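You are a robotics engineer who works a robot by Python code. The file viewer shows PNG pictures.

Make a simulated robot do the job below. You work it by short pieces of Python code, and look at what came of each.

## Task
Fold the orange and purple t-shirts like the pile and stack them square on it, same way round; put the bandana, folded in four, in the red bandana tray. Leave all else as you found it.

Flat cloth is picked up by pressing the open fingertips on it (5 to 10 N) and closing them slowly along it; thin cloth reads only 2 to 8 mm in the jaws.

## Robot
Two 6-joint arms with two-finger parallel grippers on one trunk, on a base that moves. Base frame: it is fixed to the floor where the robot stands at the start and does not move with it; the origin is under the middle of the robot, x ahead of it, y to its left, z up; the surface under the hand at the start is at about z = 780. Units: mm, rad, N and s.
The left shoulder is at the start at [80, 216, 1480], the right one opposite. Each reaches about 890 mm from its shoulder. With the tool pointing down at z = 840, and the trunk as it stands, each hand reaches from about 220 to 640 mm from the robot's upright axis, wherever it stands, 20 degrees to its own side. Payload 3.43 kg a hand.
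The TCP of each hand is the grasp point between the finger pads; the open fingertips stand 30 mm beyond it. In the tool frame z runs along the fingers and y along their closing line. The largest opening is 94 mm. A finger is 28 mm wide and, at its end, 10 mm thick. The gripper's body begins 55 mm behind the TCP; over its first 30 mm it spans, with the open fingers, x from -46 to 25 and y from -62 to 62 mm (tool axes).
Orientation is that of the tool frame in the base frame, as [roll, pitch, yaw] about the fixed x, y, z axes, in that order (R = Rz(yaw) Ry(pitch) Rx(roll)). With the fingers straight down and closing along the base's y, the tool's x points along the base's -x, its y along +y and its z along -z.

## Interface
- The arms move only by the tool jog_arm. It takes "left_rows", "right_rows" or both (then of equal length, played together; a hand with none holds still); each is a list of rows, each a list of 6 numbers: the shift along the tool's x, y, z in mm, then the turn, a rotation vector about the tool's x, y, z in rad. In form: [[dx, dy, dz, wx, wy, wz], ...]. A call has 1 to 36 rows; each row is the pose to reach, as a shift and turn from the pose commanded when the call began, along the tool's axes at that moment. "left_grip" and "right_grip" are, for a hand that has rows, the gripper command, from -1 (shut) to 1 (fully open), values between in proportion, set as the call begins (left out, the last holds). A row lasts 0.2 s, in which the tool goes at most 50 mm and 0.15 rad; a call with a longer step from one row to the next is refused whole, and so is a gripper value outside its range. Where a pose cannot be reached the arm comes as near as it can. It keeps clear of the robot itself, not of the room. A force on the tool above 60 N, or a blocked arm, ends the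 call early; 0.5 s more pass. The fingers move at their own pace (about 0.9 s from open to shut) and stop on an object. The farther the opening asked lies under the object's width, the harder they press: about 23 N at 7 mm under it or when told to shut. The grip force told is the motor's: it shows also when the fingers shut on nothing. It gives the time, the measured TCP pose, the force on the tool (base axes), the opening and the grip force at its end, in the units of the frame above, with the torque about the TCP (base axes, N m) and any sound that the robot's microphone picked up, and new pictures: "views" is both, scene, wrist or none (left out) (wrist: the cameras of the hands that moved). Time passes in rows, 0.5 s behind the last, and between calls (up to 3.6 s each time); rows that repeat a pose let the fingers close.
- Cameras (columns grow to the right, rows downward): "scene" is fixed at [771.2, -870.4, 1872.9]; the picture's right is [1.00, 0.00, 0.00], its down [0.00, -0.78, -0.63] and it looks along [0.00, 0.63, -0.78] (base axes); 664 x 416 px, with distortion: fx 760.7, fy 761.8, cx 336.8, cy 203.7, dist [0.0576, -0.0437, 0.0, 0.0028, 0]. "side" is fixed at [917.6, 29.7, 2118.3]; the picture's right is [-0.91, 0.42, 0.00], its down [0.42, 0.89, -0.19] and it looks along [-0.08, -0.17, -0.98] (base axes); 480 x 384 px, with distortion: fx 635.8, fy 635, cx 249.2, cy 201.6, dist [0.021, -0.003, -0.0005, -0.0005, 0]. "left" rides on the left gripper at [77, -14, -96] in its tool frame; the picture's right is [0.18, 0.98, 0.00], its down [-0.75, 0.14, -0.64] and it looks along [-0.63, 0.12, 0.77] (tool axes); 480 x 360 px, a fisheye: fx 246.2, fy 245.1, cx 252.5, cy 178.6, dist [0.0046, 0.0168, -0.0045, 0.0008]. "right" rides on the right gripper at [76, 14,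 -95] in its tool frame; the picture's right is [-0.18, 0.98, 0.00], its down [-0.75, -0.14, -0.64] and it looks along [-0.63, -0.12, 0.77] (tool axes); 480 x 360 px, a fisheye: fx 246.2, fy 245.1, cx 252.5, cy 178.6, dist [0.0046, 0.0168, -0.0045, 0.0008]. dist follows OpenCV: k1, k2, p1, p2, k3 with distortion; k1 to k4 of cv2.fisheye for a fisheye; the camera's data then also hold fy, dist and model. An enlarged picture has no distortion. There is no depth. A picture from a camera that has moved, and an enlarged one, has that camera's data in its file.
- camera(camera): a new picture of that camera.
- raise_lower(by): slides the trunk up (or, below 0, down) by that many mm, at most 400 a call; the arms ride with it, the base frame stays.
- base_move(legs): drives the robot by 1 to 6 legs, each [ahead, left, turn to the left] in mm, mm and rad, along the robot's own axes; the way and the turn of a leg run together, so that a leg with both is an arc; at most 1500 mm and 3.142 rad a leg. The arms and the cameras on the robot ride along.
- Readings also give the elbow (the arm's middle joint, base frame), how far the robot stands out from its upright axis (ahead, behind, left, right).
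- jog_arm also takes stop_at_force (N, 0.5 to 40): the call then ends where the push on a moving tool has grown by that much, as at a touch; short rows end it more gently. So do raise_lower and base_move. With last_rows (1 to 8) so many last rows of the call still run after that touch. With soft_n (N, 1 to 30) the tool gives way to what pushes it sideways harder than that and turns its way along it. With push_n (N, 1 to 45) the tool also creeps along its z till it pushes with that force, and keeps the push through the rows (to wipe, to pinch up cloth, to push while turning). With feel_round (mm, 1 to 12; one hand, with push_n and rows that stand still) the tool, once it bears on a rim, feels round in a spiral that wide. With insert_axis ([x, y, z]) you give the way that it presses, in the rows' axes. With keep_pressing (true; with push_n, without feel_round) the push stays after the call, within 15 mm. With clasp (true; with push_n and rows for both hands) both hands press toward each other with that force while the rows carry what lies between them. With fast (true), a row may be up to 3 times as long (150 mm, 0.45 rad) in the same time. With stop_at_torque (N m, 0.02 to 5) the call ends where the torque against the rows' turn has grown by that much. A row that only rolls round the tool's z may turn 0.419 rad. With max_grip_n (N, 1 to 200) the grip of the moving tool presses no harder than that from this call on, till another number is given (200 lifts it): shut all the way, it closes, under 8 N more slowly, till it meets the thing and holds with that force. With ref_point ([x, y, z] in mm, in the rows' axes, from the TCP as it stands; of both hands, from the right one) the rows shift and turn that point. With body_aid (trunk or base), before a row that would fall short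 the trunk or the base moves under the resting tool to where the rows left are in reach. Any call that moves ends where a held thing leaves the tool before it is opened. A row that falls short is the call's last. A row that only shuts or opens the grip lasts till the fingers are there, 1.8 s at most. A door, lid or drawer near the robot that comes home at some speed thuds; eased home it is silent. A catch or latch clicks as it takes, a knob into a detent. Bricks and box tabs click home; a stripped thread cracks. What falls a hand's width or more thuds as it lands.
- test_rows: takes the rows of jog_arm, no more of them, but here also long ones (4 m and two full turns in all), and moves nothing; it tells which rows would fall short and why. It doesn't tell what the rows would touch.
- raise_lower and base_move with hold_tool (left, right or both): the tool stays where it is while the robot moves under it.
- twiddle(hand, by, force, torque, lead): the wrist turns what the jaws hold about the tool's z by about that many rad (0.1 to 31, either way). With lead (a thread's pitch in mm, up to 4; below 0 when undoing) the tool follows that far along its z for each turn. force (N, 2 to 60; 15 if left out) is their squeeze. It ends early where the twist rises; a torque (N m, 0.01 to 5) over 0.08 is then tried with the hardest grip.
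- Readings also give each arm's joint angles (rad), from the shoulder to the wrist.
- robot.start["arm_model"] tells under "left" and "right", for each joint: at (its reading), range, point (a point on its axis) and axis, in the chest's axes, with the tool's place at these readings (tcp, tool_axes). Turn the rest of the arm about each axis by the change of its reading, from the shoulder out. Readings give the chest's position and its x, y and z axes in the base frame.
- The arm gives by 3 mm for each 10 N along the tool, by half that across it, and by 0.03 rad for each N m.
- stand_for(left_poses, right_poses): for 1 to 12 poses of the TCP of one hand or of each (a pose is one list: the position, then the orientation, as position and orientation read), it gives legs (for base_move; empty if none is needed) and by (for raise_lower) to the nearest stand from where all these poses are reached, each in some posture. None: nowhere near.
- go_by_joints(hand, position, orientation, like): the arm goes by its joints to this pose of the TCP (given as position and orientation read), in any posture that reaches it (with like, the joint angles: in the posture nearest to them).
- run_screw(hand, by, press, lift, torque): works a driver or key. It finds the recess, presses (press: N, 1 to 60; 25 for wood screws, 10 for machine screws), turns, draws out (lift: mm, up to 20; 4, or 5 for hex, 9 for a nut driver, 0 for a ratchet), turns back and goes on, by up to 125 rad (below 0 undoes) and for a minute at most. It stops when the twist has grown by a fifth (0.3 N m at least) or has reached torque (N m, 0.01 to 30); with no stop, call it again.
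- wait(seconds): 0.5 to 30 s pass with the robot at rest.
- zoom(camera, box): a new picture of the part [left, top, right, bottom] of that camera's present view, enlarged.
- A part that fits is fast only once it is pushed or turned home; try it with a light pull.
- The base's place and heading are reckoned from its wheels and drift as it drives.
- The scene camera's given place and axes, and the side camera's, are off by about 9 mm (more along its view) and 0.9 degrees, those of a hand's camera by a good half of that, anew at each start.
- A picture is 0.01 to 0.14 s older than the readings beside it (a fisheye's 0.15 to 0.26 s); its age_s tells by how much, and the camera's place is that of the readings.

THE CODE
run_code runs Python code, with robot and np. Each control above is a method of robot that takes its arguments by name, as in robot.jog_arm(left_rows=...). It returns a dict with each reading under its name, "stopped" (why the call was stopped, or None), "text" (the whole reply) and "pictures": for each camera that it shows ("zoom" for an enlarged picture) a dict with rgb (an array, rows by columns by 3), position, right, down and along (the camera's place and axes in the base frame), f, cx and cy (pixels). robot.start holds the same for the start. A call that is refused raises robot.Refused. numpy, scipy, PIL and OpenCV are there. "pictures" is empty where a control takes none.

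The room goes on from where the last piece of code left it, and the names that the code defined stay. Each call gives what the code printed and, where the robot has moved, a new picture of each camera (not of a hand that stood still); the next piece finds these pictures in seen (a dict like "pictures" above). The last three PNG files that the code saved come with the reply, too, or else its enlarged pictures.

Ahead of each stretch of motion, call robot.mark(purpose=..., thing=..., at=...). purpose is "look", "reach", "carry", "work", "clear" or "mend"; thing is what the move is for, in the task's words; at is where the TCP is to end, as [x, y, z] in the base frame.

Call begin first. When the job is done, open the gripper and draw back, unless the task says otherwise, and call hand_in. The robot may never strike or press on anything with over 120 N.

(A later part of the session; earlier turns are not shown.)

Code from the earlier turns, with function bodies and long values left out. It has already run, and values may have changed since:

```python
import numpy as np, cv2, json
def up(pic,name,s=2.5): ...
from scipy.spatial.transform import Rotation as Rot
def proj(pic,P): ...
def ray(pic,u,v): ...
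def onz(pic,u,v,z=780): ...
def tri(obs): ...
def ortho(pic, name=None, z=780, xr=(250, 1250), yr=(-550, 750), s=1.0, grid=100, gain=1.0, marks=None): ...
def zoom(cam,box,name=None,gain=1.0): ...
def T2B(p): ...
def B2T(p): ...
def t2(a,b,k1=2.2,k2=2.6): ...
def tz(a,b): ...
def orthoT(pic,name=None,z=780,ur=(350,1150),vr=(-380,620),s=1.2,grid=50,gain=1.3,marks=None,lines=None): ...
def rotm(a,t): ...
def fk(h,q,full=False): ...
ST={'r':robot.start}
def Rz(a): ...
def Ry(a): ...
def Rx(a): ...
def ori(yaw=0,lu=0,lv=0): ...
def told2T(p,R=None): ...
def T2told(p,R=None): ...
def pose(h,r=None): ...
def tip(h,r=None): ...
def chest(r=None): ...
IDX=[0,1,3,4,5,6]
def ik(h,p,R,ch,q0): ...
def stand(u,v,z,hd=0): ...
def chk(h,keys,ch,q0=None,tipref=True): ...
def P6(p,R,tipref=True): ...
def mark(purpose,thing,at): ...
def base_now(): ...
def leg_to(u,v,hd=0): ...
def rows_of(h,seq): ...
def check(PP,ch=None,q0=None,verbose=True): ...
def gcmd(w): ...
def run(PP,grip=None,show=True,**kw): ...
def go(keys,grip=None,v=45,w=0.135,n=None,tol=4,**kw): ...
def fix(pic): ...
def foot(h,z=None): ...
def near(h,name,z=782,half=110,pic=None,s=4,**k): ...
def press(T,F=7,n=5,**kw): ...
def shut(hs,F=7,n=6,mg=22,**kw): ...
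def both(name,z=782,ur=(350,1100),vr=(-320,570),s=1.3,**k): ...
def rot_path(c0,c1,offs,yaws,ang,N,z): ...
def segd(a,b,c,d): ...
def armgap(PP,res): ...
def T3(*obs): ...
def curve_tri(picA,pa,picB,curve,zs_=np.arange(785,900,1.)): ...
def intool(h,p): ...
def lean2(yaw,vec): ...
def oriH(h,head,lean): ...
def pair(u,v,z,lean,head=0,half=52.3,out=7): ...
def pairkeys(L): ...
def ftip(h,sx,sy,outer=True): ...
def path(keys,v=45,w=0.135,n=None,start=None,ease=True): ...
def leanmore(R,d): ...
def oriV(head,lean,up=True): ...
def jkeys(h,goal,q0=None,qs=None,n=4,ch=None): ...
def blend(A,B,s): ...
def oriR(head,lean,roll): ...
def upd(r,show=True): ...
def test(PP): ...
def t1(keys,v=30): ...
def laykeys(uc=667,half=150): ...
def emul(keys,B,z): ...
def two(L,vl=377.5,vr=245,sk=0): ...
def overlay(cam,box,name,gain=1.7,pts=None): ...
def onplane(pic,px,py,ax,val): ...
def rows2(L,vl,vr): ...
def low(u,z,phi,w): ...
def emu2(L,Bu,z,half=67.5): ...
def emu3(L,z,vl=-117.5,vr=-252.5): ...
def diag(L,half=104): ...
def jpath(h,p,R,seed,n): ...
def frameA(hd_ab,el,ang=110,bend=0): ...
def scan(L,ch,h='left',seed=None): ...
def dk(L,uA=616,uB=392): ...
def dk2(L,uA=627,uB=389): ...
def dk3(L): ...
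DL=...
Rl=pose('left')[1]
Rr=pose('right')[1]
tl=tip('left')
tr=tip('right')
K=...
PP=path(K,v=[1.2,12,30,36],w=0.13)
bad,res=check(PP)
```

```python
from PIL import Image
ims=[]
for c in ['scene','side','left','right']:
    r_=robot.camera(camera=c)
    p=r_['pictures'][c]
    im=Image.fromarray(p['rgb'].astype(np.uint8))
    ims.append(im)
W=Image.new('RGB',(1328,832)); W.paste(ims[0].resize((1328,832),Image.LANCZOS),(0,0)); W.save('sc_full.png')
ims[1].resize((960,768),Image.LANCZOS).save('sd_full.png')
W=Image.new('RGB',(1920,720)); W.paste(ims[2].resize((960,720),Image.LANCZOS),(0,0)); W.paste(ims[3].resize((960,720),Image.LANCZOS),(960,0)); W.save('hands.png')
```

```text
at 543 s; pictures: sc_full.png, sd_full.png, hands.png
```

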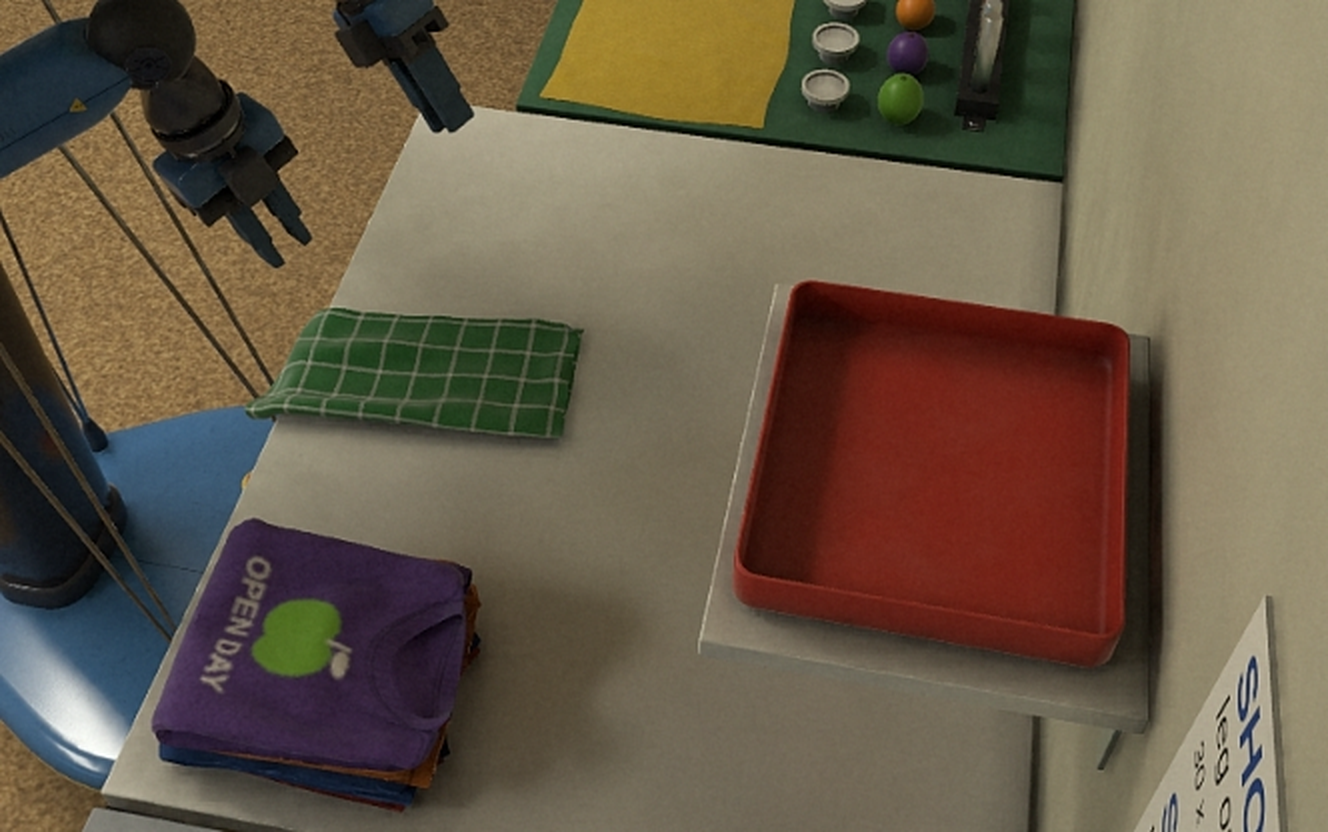

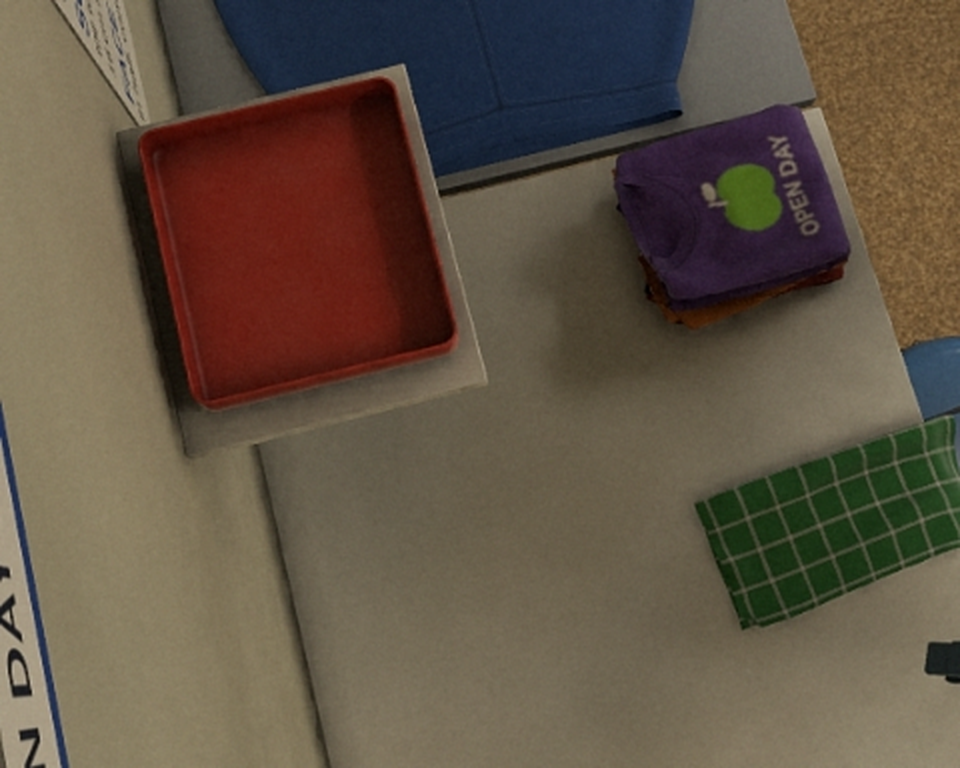

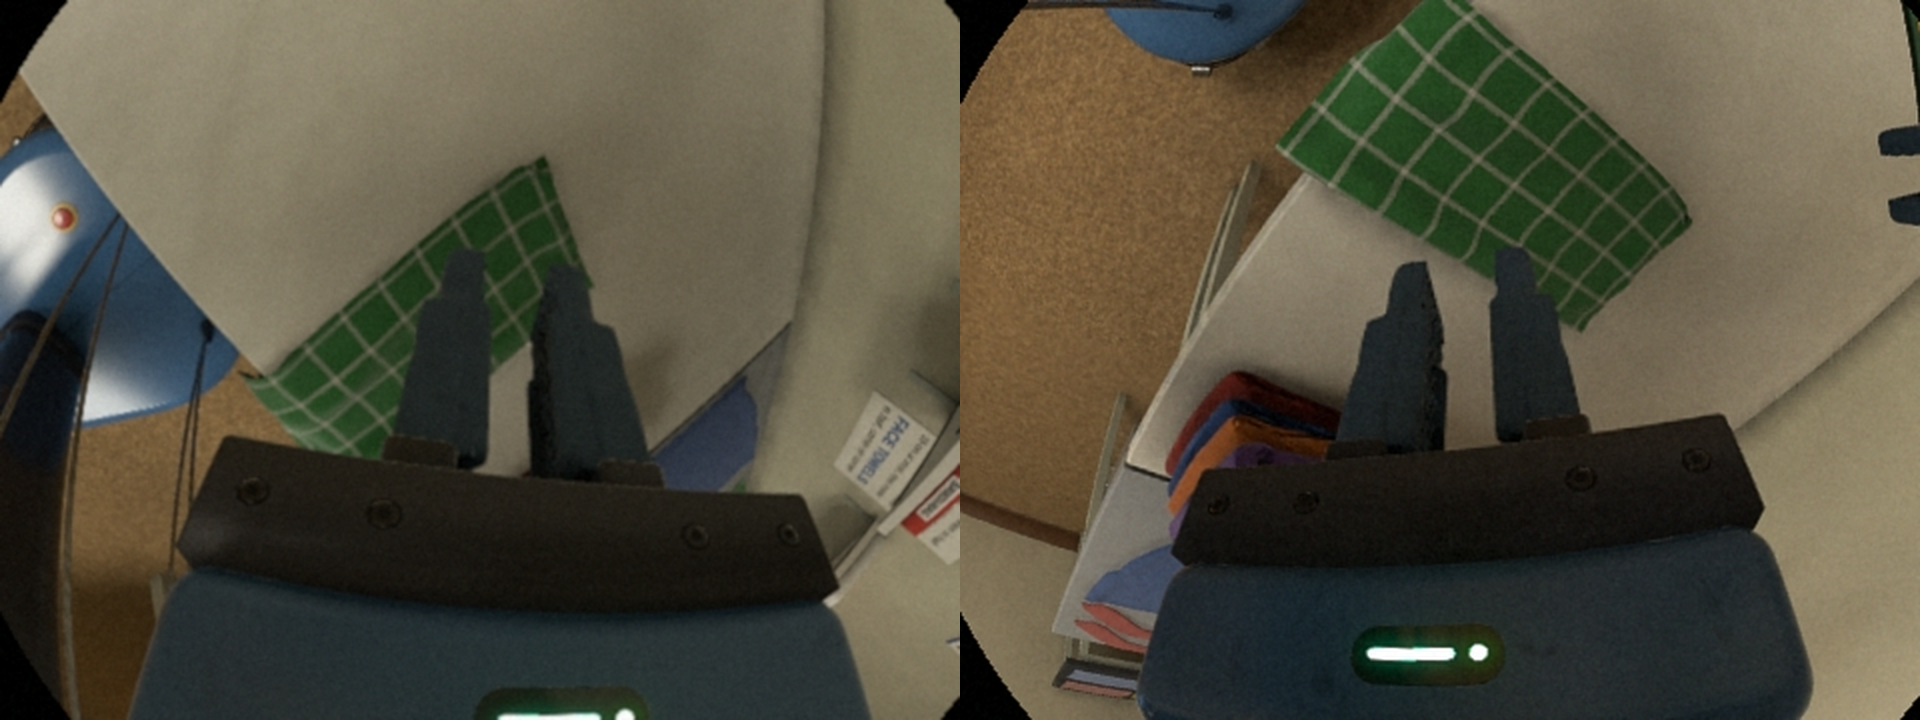

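```python
sc=zoom('scene',[110,140,210,220],'a.png',1.6)
ra=fix(zoom('right',[140,0,290,112],'b.png',1.6))
s1=zoom('side',[400,195,480,295],'c.png',1.6)
print(sc['rgb'].shape,ra['rgb'].shape,s1['rgb'].shape)
```

```text
(415, 664, 3) (480, 480, 3) (384, 480, 3)
at 543 s; pictures: a.png, b.png, c.png
```

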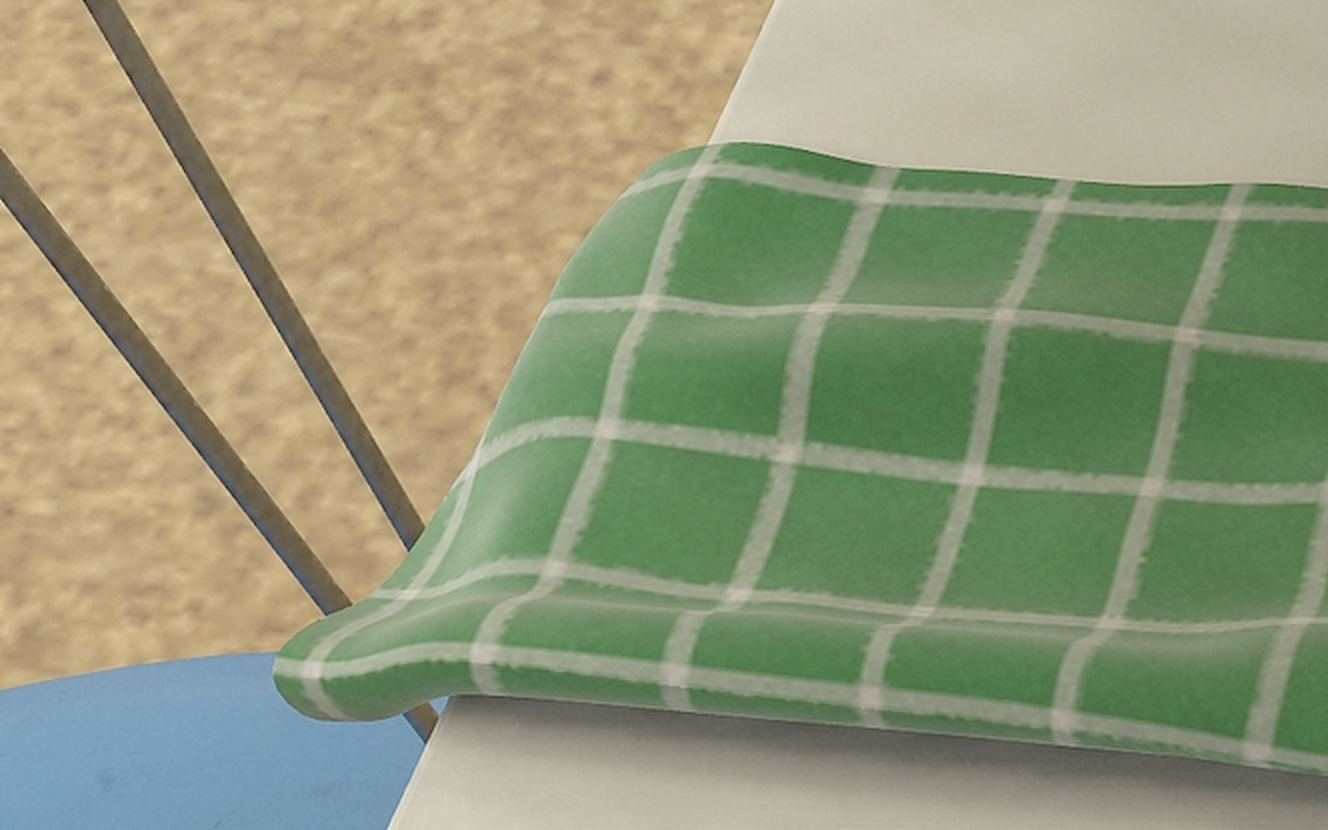

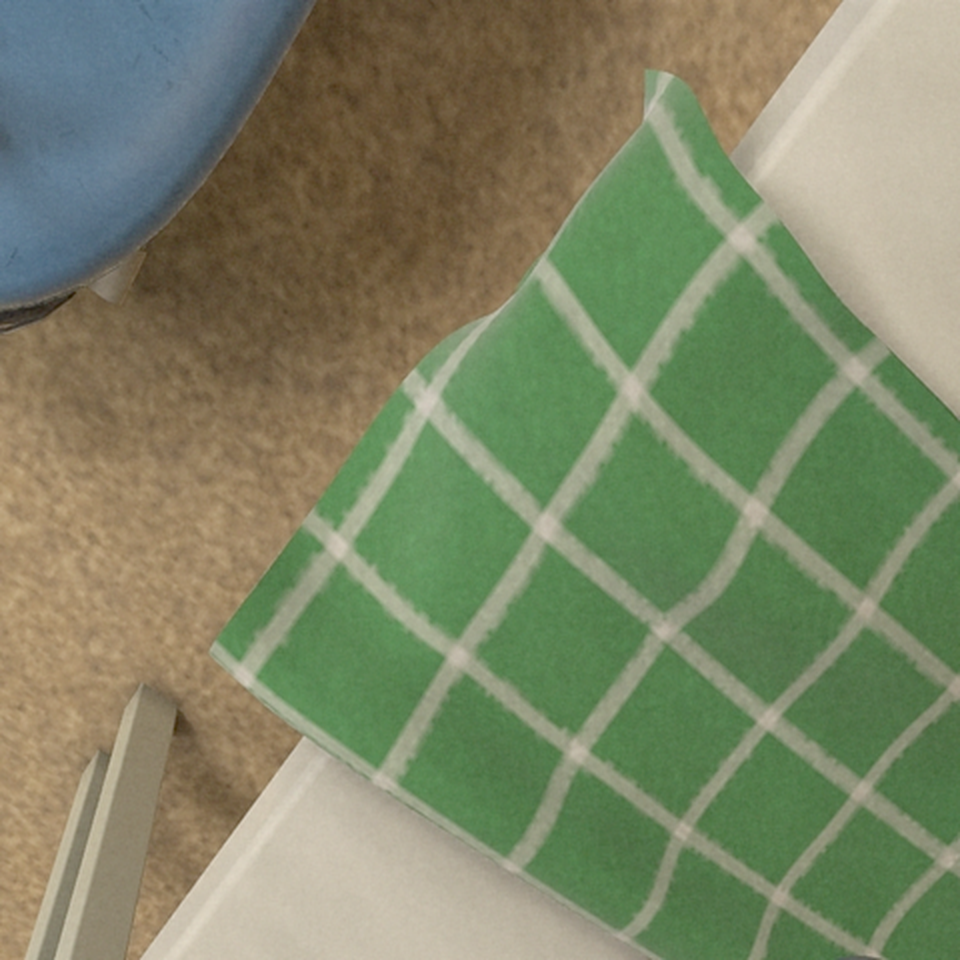

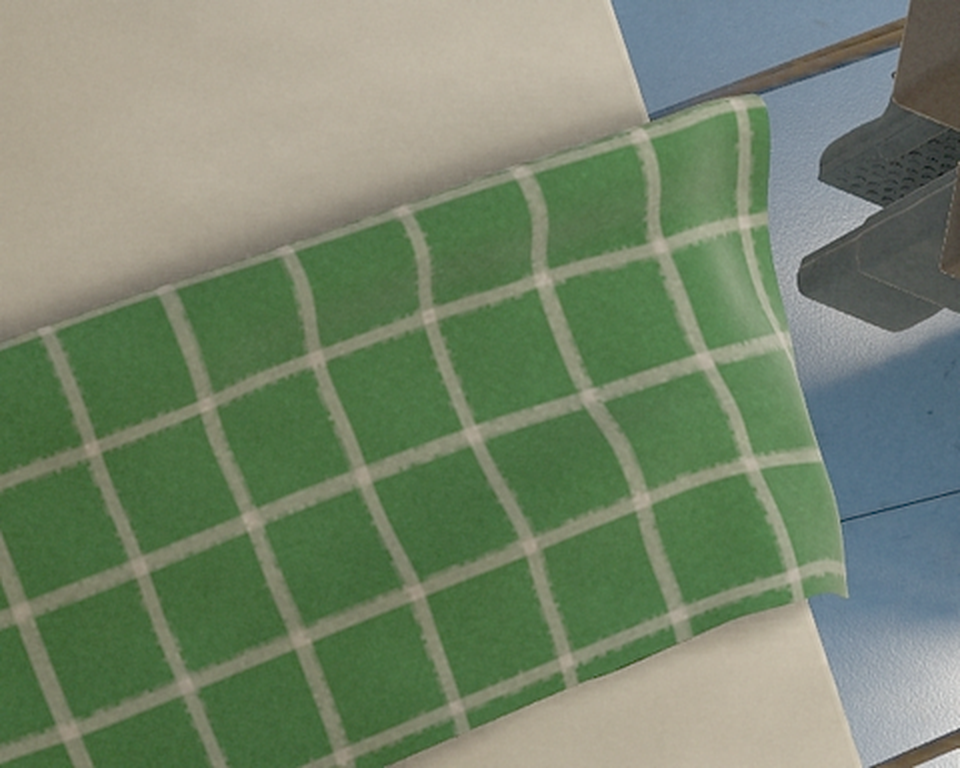

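```python
S=[(703,172),(650,302),(603,431),(553,570),(487,655)]; Rr=[(742,238),(632,390),(545,527),(457,657),(383,780)]; D=[(795,577),(750,463),(708,358),(657,245),(641,135)]
for a,b,c in zip(S,Rr,D): print(T3((sc,*a),(ra,*b),(s1,*c)), T3((sc,*a),(s1,*c)))
print('last line')
for a,b,c in [((470,470),(425,402),(778,343)),((405,595),(338,548),(745,222)),((315,670),(247,678),(738,104))]: print(T3((sc,*a),(ra,*b),(s1,*c)),T3((sc,*a),(s1,*c)))
print('edge',T3((sc,275,660),(ra,212,650),(s1,762,98)), T3((ra,308,520),(s1,768,217)))
print('open corner',T3((ra,646,70),(s1,848,597)))
print('table edge by right cam',onplane(ra,760,180,2,780),onplane(ra,325,760,2,780),'side',onplane(s1,805,600,2,780),onplane(s1,648,120,2,780),'scene',onplane(sc,710,143,2,780),onplane(sc,450,697,2,780))
print(ST['r']['left_joint angles'],ST['r']['right_joint angles'],chest()[0])
print({k:v for k,v in ST['r'].items() if 'stand' in k})
```

```text
(array([406., 203., 789.]), array([2.4, 2.9, 4.6])) (array([403., 206., 784.]), array([2.7, 2.7]))
(array([406., 171., 789.]), array([2.1, 2. , 3.6])) (array([404., 173., 784.]), array([2.2, 2.2]))
(array([408., 141., 788.]), array([2.2, 1.9, 3.6])) (array([405., 143., 783.]), array([2.1, 2.1]))
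(array([410., 108., 787.]), array([1.5, 1.3, 2.3])) (array([408., 109., 783.]), array([1.4, 1.4]))
(array([410.,  80., 798.]), array([2. , 1.6, 3. ])) (array([408.,  80., 795.]), array([2.1, 2.1]))
last line
(array([381., 141., 771.]), array([1.7, 2.2, 3.2])) (array([378., 143., 765.]), array([1., 1.]))
(array([381., 107., 775.]), array([2. , 2.4, 3.1])) (array([378., 109., 771.]), array([1.5, 1.5]))
(array([378.,  77., 790.]), array([1.9, 2.6, 3.1])) (array([376.,  78., 786.]), array([1.8, 1.8]))
edge (array([371.,  78., 790.]), array([1.5, 2.3, 2.5])) (array([375., 110., 784.]), array([0.1, 0.1]))
open corner (array([382., 211., 768.]), array([4.3, 4.3]))
table edge by right cam [406. 209. 780.] [404.  69. 780.] side [398. 213. 780.] [397.  75. 780.] scene [403. 217. 780.] [400.  81. 780.]
[-0.26, -0.291, 0.0, 2.161, 0.033, -1.312, -1.822] [-0.578, -0.295, 0.0, 2.217, -0.044, -1.663, 1.164] [  82.6150945   194.49080458 1459.2       ]
{'stands out': [460.0, 390.0, 350.0, 360.0]}
at 543 s; pictures: none, as the robot has not moved
```

```python
sdL=[-0.45,0.31,0,1.85,-0.36,-1.5,-1.6]
qL=np.array(ST['r']['left_joint angles']); qR=np.array(ST['r']['right_joint angles'])
for B in [(-47,140,1351),(-47,140,1300),(-80,140,1300)]:
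    print('stand',B)
    ch=stand(*B)
    LL=[((335,196,765),oriH('left',-10,82)),((392,184,745),oriH('left',-10,90)),((392,184,745),oriH('left',-10,102)),((392,184,783),oriH('left',-10,90))]
    scan(LL,ch,'left',qL)
    RR=[((335,80,775),oriH('right',16,82)),((392,97,775),oriH('right',16,90)),((392,97,783),oriH('right',16,90))]
    scan(RR,ch,'right',qR)
```

```text
stand (-47, 140, 1351)
[335 196 765] err 0.0 [-1.02 -0.4   1.39  1.25  0.89 -2.5 ] wr [106. 237. 798.]
[392 184 745] err 0.0 [-0.8  -0.17  1.    0.81  0.93 -2.13] wr [161. 225. 745.]
[392 184 745] err 0.0 [-0.78  0.09  0.4   0.6   1.37 -1.85] wr [166. 224. 696.]
[392 184 783] err 0.0 [-0.8  -0.27  1.24  0.91  0.83 -2.28] wr [161. 225. 783.]
[335  80 775] err 0.0 [-0.86 -0.46  1.46 -2.11 -0.69  0.75] wr [111.  16. 808.]
[392  97 775] err 0.0 [-0.68 -0.28  1.22 -2.52 -0.73  1.08] wr [166.  32. 775.]
[392  97 783] err 0.0 [-0.68 -0.29  1.26 -2.5  -0.71  1.05] wr [166.  32. 783.]
stand (-47, 140, 1300)
[335 196 765] err 0.0 [-1.02 -0.48  1.63  1.38  0.86 -2.7 ] wr [106. 237. 798.]
[392 184 745] err 0.0 [-0.8  -0.29  1.31  0.94  0.8  -2.33] wr [161. 225. 745.]
[392 184 745] err 0.0 [-0.78 -0.17  1.    0.68  1.1  -2.07] wr [166. 224. 696.]
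[392 184 783] err 0.0 [-0.8  -0.36  1.5   1.05  0.74 -2.48] wr [161. 225. 783.]
[335  80 775] err 0.0 [-0.86 -0.54  1.69 -1.94 -0.62  0.53] wr [111.  16. 808.]
[392  97 775] err 0.0 [-0.68 -0.37  1.48 -2.38 -0.6   0.9 ] wr [166.  32. 775.]
[392  97 783] err 0.0 [-0.68 -0.38  1.52 -2.35 -0.58  0.87] wr [166.  32. 783.]
stand (-80, 140, 1300)
[335 196 765] err 0.0 [-0.84 -0.43  1.6   1.29  0.69 -2.68] wr [106. 237. 798.]
[392 184 745] err 0.0 [-0.68 -0.23  1.27  0.83  0.72 -2.26] wr [161. 225. 745.]
[392 184 745] err 0.0 [-0.67 -0.1   0.94  0.57  1.05 -1.99] wr [166. 224. 696.]
[392 184 783] err 0.0 [-0.68 -0.29  1.46  0.95  0.64 -2.42] wr [161. 225. 783.]
[335  80 775] err 0.0 [-0.69 -0.48  1.67 -2.07 -0.46  0.61] wr [111.  16. 808.]
[392  97 775] err 0.0 [-0.58 -0.31  1.44 -2.52 -0.52  1.01] wr [166.  32. 775.]
[392  97 783] err 0.0 [-0.58 -0.32  1.48 -2.49 -0.5   0.98] wr [166.  32. 783.]
at 543 s; pictures: none, as the robot has not moved
```

```python
B0=(-50,140); Z0=1340
b=base_now(); d=np.array([B0[0]-b[0],B0[1]-b[1],Z0-chest()[0][2]])
st={h:(tip(h)+d,pose(h)[1]) for h in('left','right')}
print(st['left'][0],st['right'][0])
keys={'left':[((352,215,815),oriH('left',-16,62)),((348,195,768),oriH('left',-10,92))],
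      'right':[((315,75,815),oriH('right',22,55)),((348,87,777),oriH('right',16,90))]}
PP=path(keys,v=40,w=0.12,start=st)
ch=stand(B0[0],B0[1],Z0)
bad,res=check(PP,ch)
for h in PP:
    q=np.array(ST['r'][h+'_joint angles'])
    for p,R in PP[h]:
        q,e,pts=ik(h,p,R,ch,q); print(h,(p+30*R[:,2]).round(),'%.1f'%e,q[IDX].round(2))
print('tray')
ch2=stand(122,-155,1500)
for h,sg,sd in(('left',1,[-0.26,-0.29,0,1.6,0,-1.0,-1.8]),('right',-1,[-0.26,-0.29,0,1.6,0,-1.0,1.3])):
    L=[((u,-155+sg*43.5,z),oriH(h,-13*sg,ln)) for u,z,ln in[(880,1450,88),(900,1405,85),(980,1340,80),(1045,1265,68),(990,1205,52),(930,1150,38)]]
    scan(L,ch2,h,sd)
```

```text
[387.67477689 245.46029463 840.21711999] [288.00901047  73.81857964 830.23299967]
left rows 30 max err 0.0 at 9 elbow zmin 982 qmin [-0.94 -0.55  1.23 -2.17 -1.32 -1.81] qmax [-0.28 -0.28  2.17  0.03 -0.42  0.86]
right rows 30 max err 0.0 at 20 elbow zmin 984 qmin [-0.82 -0.62  1.34 -2.34 -1.65 -1.16] qmax [-0.49 -0.31  2.24  0.04 -0.34  1.08]
min wrist dist 214, tcp dist 122
left [387. 245. 840.] 0.0 [-0.28 -0.28  2.15  0.03 -1.32 -1.81]
left [386. 245. 840.] 0.0 [-0.29 -0.28  2.15  0.03 -1.31 -1.8 ]
left [384. 245. 840.] 0.0 [-0.29 -0.29  2.16  0.02 -1.31 -1.8 ]
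left [383. 245. 840.] 0.0 [-0.29 -0.29  2.16  0.02 -1.31 -1.79]
left [382. 245. 840.] 0.0 [-0.29 -0.3   2.16  0.02 -1.3  -1.78]
left [381. 245. 840.] 0.0 [-0.3  -0.3   2.16  0.02 -1.29 -1.77]
left [379. 244. 840.] 0.0 [-0.3  -0.31  2.16  0.01 -1.29 -1.77]
left [378. 244. 839.] 0.0 [-0.3  -0.32  2.17  0.01 -1.27 -1.76]
left [377. 243. 839.] 0.0 [-0.31 -0.32  2.17  0.01 -1.26 -1.75]
left [376. 243. 839.] 0.0 [-0.31 -0.33  2.17  0.01 -1.25 -1.74]
left [374. 242. 838.] 0.0 [-0.31 -0.34  2.17  0.01 -1.23 -1.73]
left [373. 242. 838.] 0.0 [-0.32 -0.35  2.17  0.   -1.21 -1.72]
left [372. 241. 837.] 0.0 [-0.32 -0.36  2.17  0.   -1.19 -1.71]
left [370. 240. 837.] 0.0 [-0.33 -0.37  2.17 -0.   -1.16 -1.69]
left [369. 239. 836.] 0.0 [-0.34 -0.39  2.17 -0.01 -1.13 -1.68]
left [367. 237. 835.] 0.0 [-0.35 -0.4   2.17 -0.01 -1.09 -1.66]
left [366. 236. 834.] 0.0 [-0.36 -0.42  2.17 -0.02 -1.04 -1.63]
left [364. 234. 833.] 0.0 [-0.37 -0.44  2.16 -0.04 -0.99 -1.6 ]
left [362. 232. 831.] 0.0 [-0.39 -0.46  2.15 -0.06 -0.92 -1.57]
left [360. 229. 829.] 0.0 [-0.41 -0.49  2.13 -0.09 -0.84 -1.51]
left [358. 227. 826.] 0.0 [-0.44 -0.51  2.11 -0.14 -0.74 -1.44]
left [356. 223. 823.] 0.0 [-0.48 -0.53  2.08 -0.23 -0.64 -1.32]
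left [354. 220. 820.] 0.0 [-0.52 -0.54  2.04 -0.37 -0.54 -1.14]
left [352. 216. 816.] 0.0 [-0.58 -0.55  1.98 -0.61 -0.46 -0.87]
left [351. 212. 810.] 0.0 [-0.65 -0.55  1.9  -1.   -0.42 -0.45]
left [350. 208. 801.] 0.0 [-0.73 -0.53  1.79 -1.47 -0.46  0.05]
left [349. 204. 792.] 0.0 [-0.81 -0.49  1.65 -1.79 -0.58  0.41]
left [349. 201. 782.] 0.0 [-0.87 -0.44  1.5  -1.99 -0.74  0.63]
left [348. 197. 773.] 0.0 [-0.92 -0.37  1.34 -2.11 -0.9   0.78]
left [348. 195. 768.] 0.0 [-0.94 -0.32  1.23 -2.17 -1.    0.86]
right [288.  74. 830.] 0.0 [-0.55 -0.31  2.23 -0.03 -1.65  1.08]
right [288.  74. 830.] 0.0 [-0.54 -0.31  2.23 -0.02 -1.64  0.96]
right [288.  74. 830.] 0.0 [-0.53 -0.32  2.23 -0.01 -1.63  0.83]
right [288.  74. 830.] 0.0 [-0.52 -0.32  2.23  0.01 -1.63  0.71]
right [288.  74. 830.] 0.0 [-0.51 -0.32  2.23  0.02 -1.62  0.58]
right [289.  74. 830.] 0.0 [-0.5  -0.33  2.23  0.02 -1.61  0.46]
right [289.  74. 830.] 0.0 [-0.5  -0.33  2.23  0.03 -1.61  0.33]
right [289.  74. 830.] 0.0 [-0.5  -0.33  2.23  0.03 -1.6   0.21]
right [289.  74. 830.] 0.0 [-0.49 -0.33  2.23  0.04 -1.59  0.09]
right [290.  74. 829.] 0.0 [-0.49 -0.34  2.23  0.04 -1.59 -0.03]
right [290.  74. 829.] 0.0 [-0.49 -0.34  2.24  0.04 -1.57 -0.14]
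right [291.  74. 829.] 0.0 [-0.5  -0.35  2.24  0.03 -1.56 -0.26]
right [291.  74. 829.] 0.0 [-0.5  -0.35  2.24  0.02 -1.54 -0.37]
right [292.  74. 828.] 0.0 [-0.51 -0.36  2.24  0.02 -1.52 -0.48]
right [293.  74. 828.] 0.0 [-0.51 -0.38  2.24  0.   -1.49 -0.59]
right [294.  74. 827.] 0.0 [-0.52 -0.39  2.24 -0.01 -1.45 -0.7 ]
right [295.  74. 827.] 0.0 [-0.53 -0.41  2.24 -0.03 -1.4  -0.8 ]
right [297.  74. 826.] 0.0 [-0.54 -0.43  2.24 -0.04 -1.34 -0.89]
right [299.  74. 825.] 0.0 [-0.56 -0.46  2.24 -0.07 -1.26 -0.98]
right [301.  74. 824.] 0.0 [-0.57 -0.49  2.23 -0.1  -1.16 -1.06]
right [304.  74. 822.] 0.0 [-0.59 -0.53  2.21 -0.13 -1.04 -1.12]
right [307.  75. 820.] 0.0 [-0.6  -0.56  2.18 -0.18 -0.9  -1.15]
right [310.  75. 818.] 0.0 [-0.62 -0.59  2.14 -0.25 -0.75 -1.16]
right [314.  75. 816.] 0.0 [-0.63 -0.61  2.09 -0.36 -0.59 -1.11]
right [319.  76. 811.] 0.0 [-0.65 -0.62  2.01 -0.58 -0.44 -0.91]
right [325.  78. 804.] 0.0 [-0.69 -0.6   1.9  -1.09 -0.34 -0.41]
right [332.  81. 797.] 0.0 [-0.73 -0.56  1.77 -1.69 -0.37  0.21]
right [338.  83. 789.] 0.0 [-0.77 -0.51  1.62 -2.07 -0.51  0.62]
right [344.  86. 781.] 0.0 [-0.8  -0.44  1.45 -2.27 -0.68  0.85]
right [348.  87. 777.] 0.0 [-0.82 -0.39  1.34 -2.34 -0.79  0.95]
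tray
[ 880. -112. 1450.] err 0.0 [-0.26  0.63  1.86 -0.04 -0.95 -1.55] wr [ 651.  -59. 1458.]
[ 900. -112. 1405.] err 0.0 [-0.25  0.61  1.76 -0.03 -0.89 -1.55] wr [ 672.  -59. 1426.]
[ 980. -112. 1340.] err 0.0 [-0.21  0.74  1.35  0.02 -0.69 -1.59] wr [ 755.  -59. 1381.]
[1045. -112. 1265.] err 0.0 [-0.19  0.99  0.76  0.06 -0.56 -1.63] wr [ 833.  -62. 1353.]
[ 990. -112. 1205.] err 0.0 [-0.21  0.89  0.94  0.02 -0.93 -1.59] wr [ 810.  -70. 1350.]
[ 930. -112. 1150.] err 0.0 [-0.23  0.81  1.05 -0.   -1.2  -1.56] wr [ 789.  -79. 1335.]
[ 880. -198. 1450.] err 0.0 [-0.26  0.63  1.86 -0.04 -0.95 -1.55] wr [ 651. -251. 1458.]
[ 900. -198. 1405.] err 0.0 [-0.25  0.61  1.76 -0.03 -0.89 -1.55] wr [ 672. -251. 1425.]
[ 980. -198. 1340.] err 0.0 [-0.21  0.74  1.35  0.02 -0.69 -1.59] wr [ 755. -251. 1381.]
[1045. -198. 1265.] err 0.0 [-0.19  0.99  0.76  0.06 -0.56 -1.63] wr [ 833. -248. 1353.]
[ 990. -198. 1205.] err 0.0 [-0.21  0.89  0.94  0.02 -0.93 -1.59] wr [ 810. -240. 1350.]
[ 930. -198. 1150.] err 0.0 [-0.23  0.81  1.05 -0.   -1.2  -1.56] wr [ 789. -231. 1335.]
at 543 s; pictures: none, as the robot has not moved
```

```python
from scipy.spatial.transform import Slerp
def sl(Ra,Rb,s): return Slerp([0,1],Rot.from_matrix([Ra,Rb]))(s).as_matrix()
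mark('reach','bandana',(348,195,768))
r=upd(robot.base_move(legs=[leg_to(B0[0],B0[1],0)]))
r=upd(robot.raise_lower(by=float(Z0-chest()[0][2])))
print(base_now(),chest()[0],tip('left'),tip('right'))
RLf=oriH('left',-10,92); RRf=oriH('right',16,90)
keys={'left':[((352,222,822),sl(pose('left')[1],RLf,0.5)),((347,195,768),RLf)],
      'right':[((312,74,812),sl(pose('right')[1],RRf,0.5)),((347,87,777),RRf)]}
PP=path(keys,v=25,w=0.10)
bad,res=check(PP)
for h in PP:
    q=np.array(ST['r'][h+'_joint angles'])
    for p,R in PP[h][1::2]:
        q,e,pts=ik(h,p,R,chest(),q); print(h,(p+30*R[:,2]).round(),'%.1f'%e,q[IDX].round(2))
ok=test(PP)
```

```text
NOTE ['stops so far: 1']
t=544.7 stop=None
 left tip [383.7 255.4 959.9] z-axis [ 0.5  -0.16 -0.85] y-axis [ 0.73 -0.44  0.52] F [ 2.4 -2.8  1.1] w 17.6 gf 0.0
 right tip [287.6  81.6 949.7] z-axis [ 0.24  0.1  -0.97] y-axis [0.53 0.82 0.22] F [0.1 0.  1.8] w 20.2 gf 0.1
NOTE ['stops so far: 1']
t=546.7 stop=None
 left tip [385.  255.9 840.7] z-axis [ 0.5  -0.16 -0.85] y-axis [ 0.73 -0.44  0.52] F [ 0.1 -0.4  0.1] w 17.6 gf 0.0
 right tip [289.4  82.3 831.1] z-axis [ 0.24  0.1  -0.97] y-axis [0.53 0.82 0.22] F [0.6 0.8 0.9] w 20.2 gf 0.0
[-4.68397677e+01  1.42302984e+02  1.01351247e-01] [ -49.35331012  139.91507571 1340.7       ] [385.03850233 255.94981577 840.71711999] [289.40918417  82.25798177 831.13299967]
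left rows 27 max err 0.0 at 25 elbow zmin 984 qmin [-0.95 -0.56  1.22 -2.16 -1.28 -1.81] qmax [-0.27 -0.31  2.17  0.03 -0.42  0.86]
right rows 27 max err 0.0 at 26 elbow zmin 983 qmin [-1.18 -0.4   1.34 -2.33 -1.66  0.74] qmax [-0.61 -0.29  2.21 -0.09 -0.8   1.15]
min wrist dist 152, tcp dist 122
left [380. 252. 840.] 0.0 [-0.28 -0.34  2.17  0.02 -1.21 -1.79]
left [374. 247. 839.] 0.0 [-0.31 -0.4   2.17  0.   -1.08 -1.74]
left [368. 242. 837.] 0.0 [-0.35 -0.45  2.16 -0.04 -0.94 -1.68]
left [362. 237. 834.] 0.0 [-0.4  -0.5   2.14 -0.1  -0.79 -1.58]
left [357. 231. 830.] 0.0 [-0.46 -0.54  2.1  -0.22 -0.65 -1.43]
left [354. 226. 826.] 0.0 [-0.53 -0.56  2.04 -0.43 -0.52 -1.18]
left [352. 221. 821.] 0.0 [-0.6  -0.56  1.97 -0.78 -0.44 -0.79]
left [350. 215. 814.] 0.0 [-0.68 -0.55  1.88 -1.2  -0.43 -0.31]
left [349. 211. 807.] 0.0 [-0.75 -0.53  1.78 -1.56 -0.49  0.08]
left [348. 207. 798.] 0.0 [-0.81 -0.5   1.67 -1.8  -0.59  0.36]
left [348. 203. 790.] 0.0 [-0.87 -0.46  1.55 -1.95 -0.71  0.55]
left [347. 199. 780.] 0.0 [-0.91 -0.4   1.42 -2.06 -0.83  0.7 ]
left [347. 196. 771.] 0.0 [-0.94 -0.34  1.27 -2.14 -0.96  0.83]
right [291.  80. 830.] 0.0 [-0.67 -0.3   2.21 -0.17 -1.65  1.12]
right [294.  78. 828.] 0.0 [-0.78 -0.31  2.18 -0.33 -1.62  1.07]
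right [297.  77. 825.] 0.0 [-0.88 -0.32  2.14 -0.48 -1.59  1.02]
right [300.  75. 822.] 0.0 [-0.97 -0.33  2.09 -0.62 -1.56  0.98]
right [304.  75. 819.] 0.0 [-1.04 -0.34  2.03 -0.76 -1.52  0.93]
right [308.  74. 815.] 0.0 [-1.1  -0.35  1.96 -0.89 -1.47  0.88]
right [313.  74. 811.] 0.0 [-1.14 -0.37  1.89 -1.01 -1.41  0.82]
right [319.  75. 806.] 0.0 [-1.17 -0.38  1.81 -1.13 -1.35  0.77]
right [324.  76. 801.] 0.0 [-1.18 -0.39  1.72 -1.27 -1.27  0.75]
right [329.  78. 795.] 0.0 [-1.17 -0.4   1.63 -1.43 -1.18  0.74]
right [334.  80. 790.] 0.0 [-1.12 -0.4   1.54 -1.63 -1.08  0.74]
right [340.  83. 784.] 0.0 [-1.03 -0.4   1.45 -1.87 -0.96  0.79]
right [345.  86. 779.] 0.0 [-0.88 -0.4   1.37 -2.21 -0.84  0.89]
TEST: right hand would fall short: row 12, 13, 14, 15, 16, 17, 18, 19, 20, 21, 22, 23, 24, 25, 26, 27 (row 12: the arm would meet the robot's body; short by 2.0 mm and 0.07 rad; another posture of the arm reaches the last pose; with body_aid the robot looks for a place from which the rows are in reach)
at 547 s; pictures: scene, right, left, side
```

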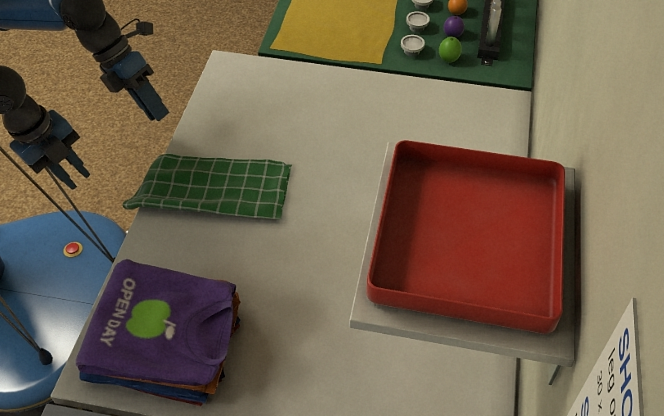

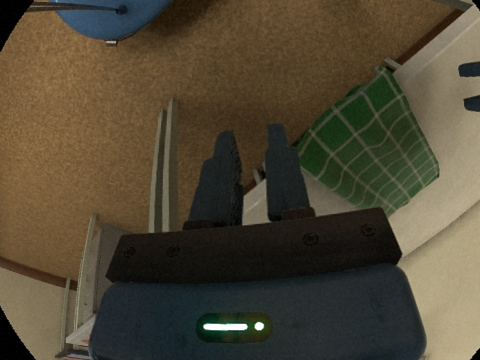

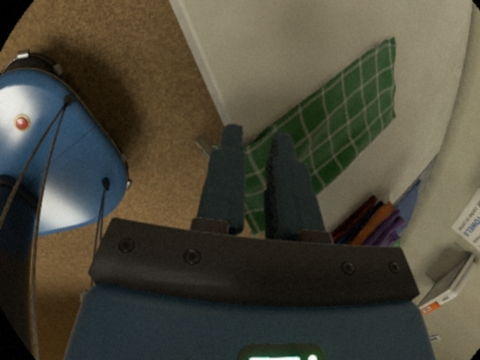

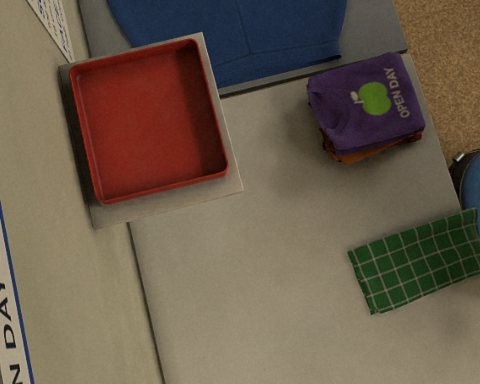

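```python
def hlr(h,R):
    z=R[:,2]; head=np.degrees(np.arctan2(z[1],z[0])); lean=np.degrees(np.arccos(-z[2]))
    M=oriH(h,head,lean).T@R; return np.array([head,lean,np.degrees(np.arctan2(M[1,0],M[0,0]))])
def oriHR(h,head,lean,roll): return oriH(h,head,lean)@Rz(roll)
aL=hlr('left',pose('left')[1]); aR=hlr('right',pose('right')[1]); print(aL,aR)
tL,tR=tip('left'),tip('right')
pL=np.array([347,195,768.]); pR=np.array([347,87,777.])
keys={'left':[],'right':[]}
for s in (0.25,0.5,0.75,1):
    a=aL+(np.array([-10,92,0])-aL)*s; p=tL+(pL-tL)*np.array([min(1,1.6*s),s,s**1.6]); keys['left'].append((p,oriHR('left',*a)))
    a=aR+(np.array([16,90,0])-aR)*s; a[0]+=10*np.sin(np.pi*s); p=tR+(pR-tR)*s; keys['right'].append((p,oriHR('right',*a)))
PP=path(keys,v=25,w=0.10)
bad,res=check(PP)
for h in PP:
    q=np.array(ST['r'][h+'_joint angles'])
    for p,R in PP[h][1::2]:
        q,e,pts=ik(h,p,R,chest(),q); print(h,(p+30*R[:,2]).round(),'%.1f'%e,q[IDX].round(2))
ok=test(PP)
if ok and bad<3:
    r=run(PP,grip={'left':56,'right':50})
```

```text
[-18.00020272  31.85034528  11.01526529] [ 23.63848276  15.07930133 147.56224379]
left rows 31 max err 0.0 at 23 elbow zmin 984 qmin [-0.95 -0.56  1.22 -2.16 -1.28 -1.81] qmax [-0.26 -0.31  2.17  0.03 -0.43  0.86]
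right rows 31 max err 0.0 at 10 elbow zmin 984 qmin [-0.82 -0.6   1.34 -2.33 -1.63 -0.53] qmax [-0.48 -0.31  2.23  0.05 -0.1   1.11]
min wrist dist 214, tcp dist 122
left [382. 253. 840.] 0.0 [-0.28 -0.33  2.16  0.02 -1.23 -1.79]
left [379. 250. 838.] 0.0 [-0.3  -0.37  2.16  0.   -1.13 -1.75]
left [375. 246. 836.] 0.0 [-0.33 -0.42  2.16 -0.02 -1.01 -1.69]
left [371. 242. 834.] 0.0 [-0.36 -0.46  2.14 -0.07 -0.89 -1.62]
left [367. 238. 830.] 0.0 [-0.41 -0.5   2.11 -0.14 -0.76 -1.52]
left [362. 234. 827.] 0.0 [-0.45 -0.53  2.08 -0.25 -0.64 -1.38]
left [358. 230. 822.] 0.0 [-0.51 -0.55  2.03 -0.42 -0.54 -1.18]
left [355. 226. 817.] 0.0 [-0.58 -0.56  1.97 -0.69 -0.46 -0.87]
left [352. 221. 811.] 0.0 [-0.65 -0.56  1.9  -1.04 -0.43 -0.48]
left [349. 217. 806.] 0.0 [-0.71 -0.55  1.83 -1.36 -0.46 -0.12]
left [347. 213. 799.] 0.0 [-0.78 -0.52  1.74 -1.63 -0.53  0.17]
left [347. 209. 792.] 0.0 [-0.83 -0.49  1.63 -1.83 -0.63  0.41]
left [347. 204. 785.] 0.0 [-0.88 -0.44  1.52 -1.97 -0.74  0.59]
left [347. 200. 777.] 0.0 [-0.92 -0.39  1.4  -2.07 -0.85  0.72]
left [347. 196. 770.] 0.0 [-0.95 -0.34  1.27 -2.14 -0.97  0.83]
right [292.  82. 829.] 0.0 [-0.57 -0.34  2.23 -0.05 -1.56  1.02]
right [295.  83. 826.] 0.0 [-0.57 -0.39  2.23 -0.05 -1.43  0.84]
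right [299.  83. 822.] 0.0 [-0.56 -0.43  2.22 -0.04 -1.3   0.66]
right [303.  83. 819.] 0.0 [-0.55 -0.47  2.21 -0.03 -1.17  0.47]
right [307.  84. 815.] 0.0 [-0.53 -0.51  2.18 -0.02 -1.03  0.27]
right [310.  84. 812.] 0.0 [-0.52 -0.54  2.15 -0.01 -0.88  0.08]
right [314.  84. 808.] 0.0 [-0.51 -0.57  2.11  0.   -0.72 -0.11]
right [318.  85. 804.] 0.0 [-0.49 -0.59  2.05  0.04 -0.55 -0.32]
right [322.  85. 800.] 0.0 [-0.49 -0.59  1.98  0.04 -0.38 -0.49]
right [326.  85. 797.] 0.0 [-0.51 -0.59  1.91 -0.12 -0.21 -0.49]
right [330.  86. 793.] 0.0 [-0.55 -0.58  1.82 -1.09 -0.1   0.31]
right [334.  86. 789.] 0.0 [-0.62 -0.56  1.74 -1.96 -0.21  1.03]
right [338.  86. 785.] 0.0 [-0.69 -0.52  1.65 -2.13 -0.38  1.06]
right [342.  87. 781.] 0.0 [-0.76 -0.48  1.53 -2.22 -0.56  1.01]
right [346.  87. 778.] 0.0 [-0.81 -0.41  1.39 -2.31 -0.75  0.95]
TEST: every row is in reach
NOTE ["left joints allow a turn about the tool's z of: [3.84, -2.094]", "right joints allow a turn about the tool's z of: [2.094, -3.84]", 'stops so far: 1']
t=553.8 stop=None
 left tip [346.3 194.6 768. ] z-axis [ 0.98 -0.18  0.03] y-axis [-0.03  0.01  1.  ] F [ 1.6 -3.7  1. ] w 55.8 gf 0.0
 right tip [345.8  87.2 776.2] z-axis [0.96 0.28 0.  ] y-axis [ 0.  0. -1.] F [0.9 1.5 1.1] w 50.0 gf 0.0
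at 554 s; pictures: scene, right, left, side
```

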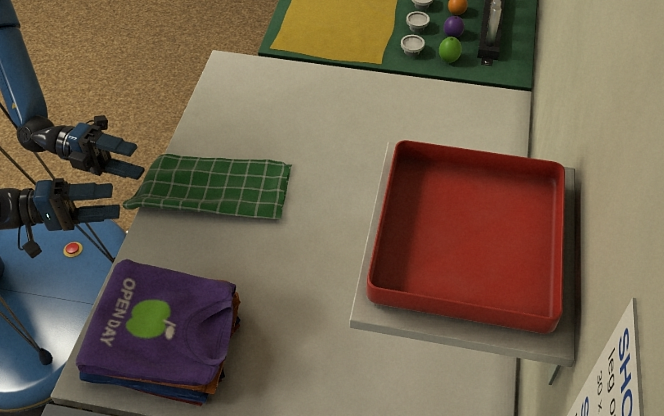

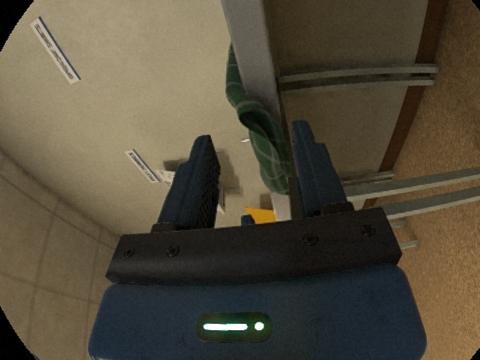

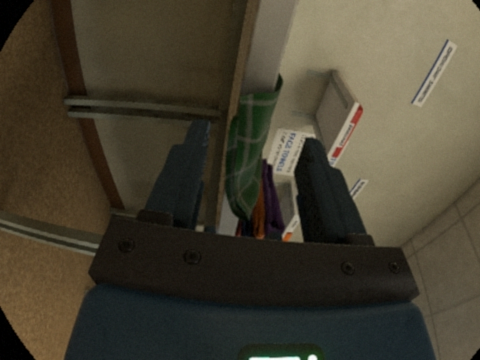

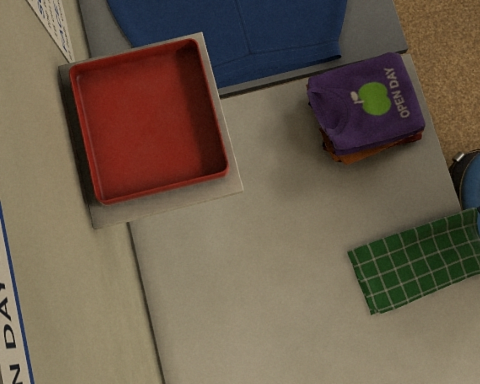

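```python
def upright(name,h):
    I=Image.open(name); I.rotate(90 if h=='left' else -90,expand=True).save(name)
la=overlay('left',[175,70,325,230],'a.png',2.4)
ra=overlay('right',[185,50,335,210],'b.png',2.4)
sc=overlay('scene',[70,140,190,230],'c.png',1.6)
```

```text
at 554 s; pictures: a.png, b.png, c.png
```

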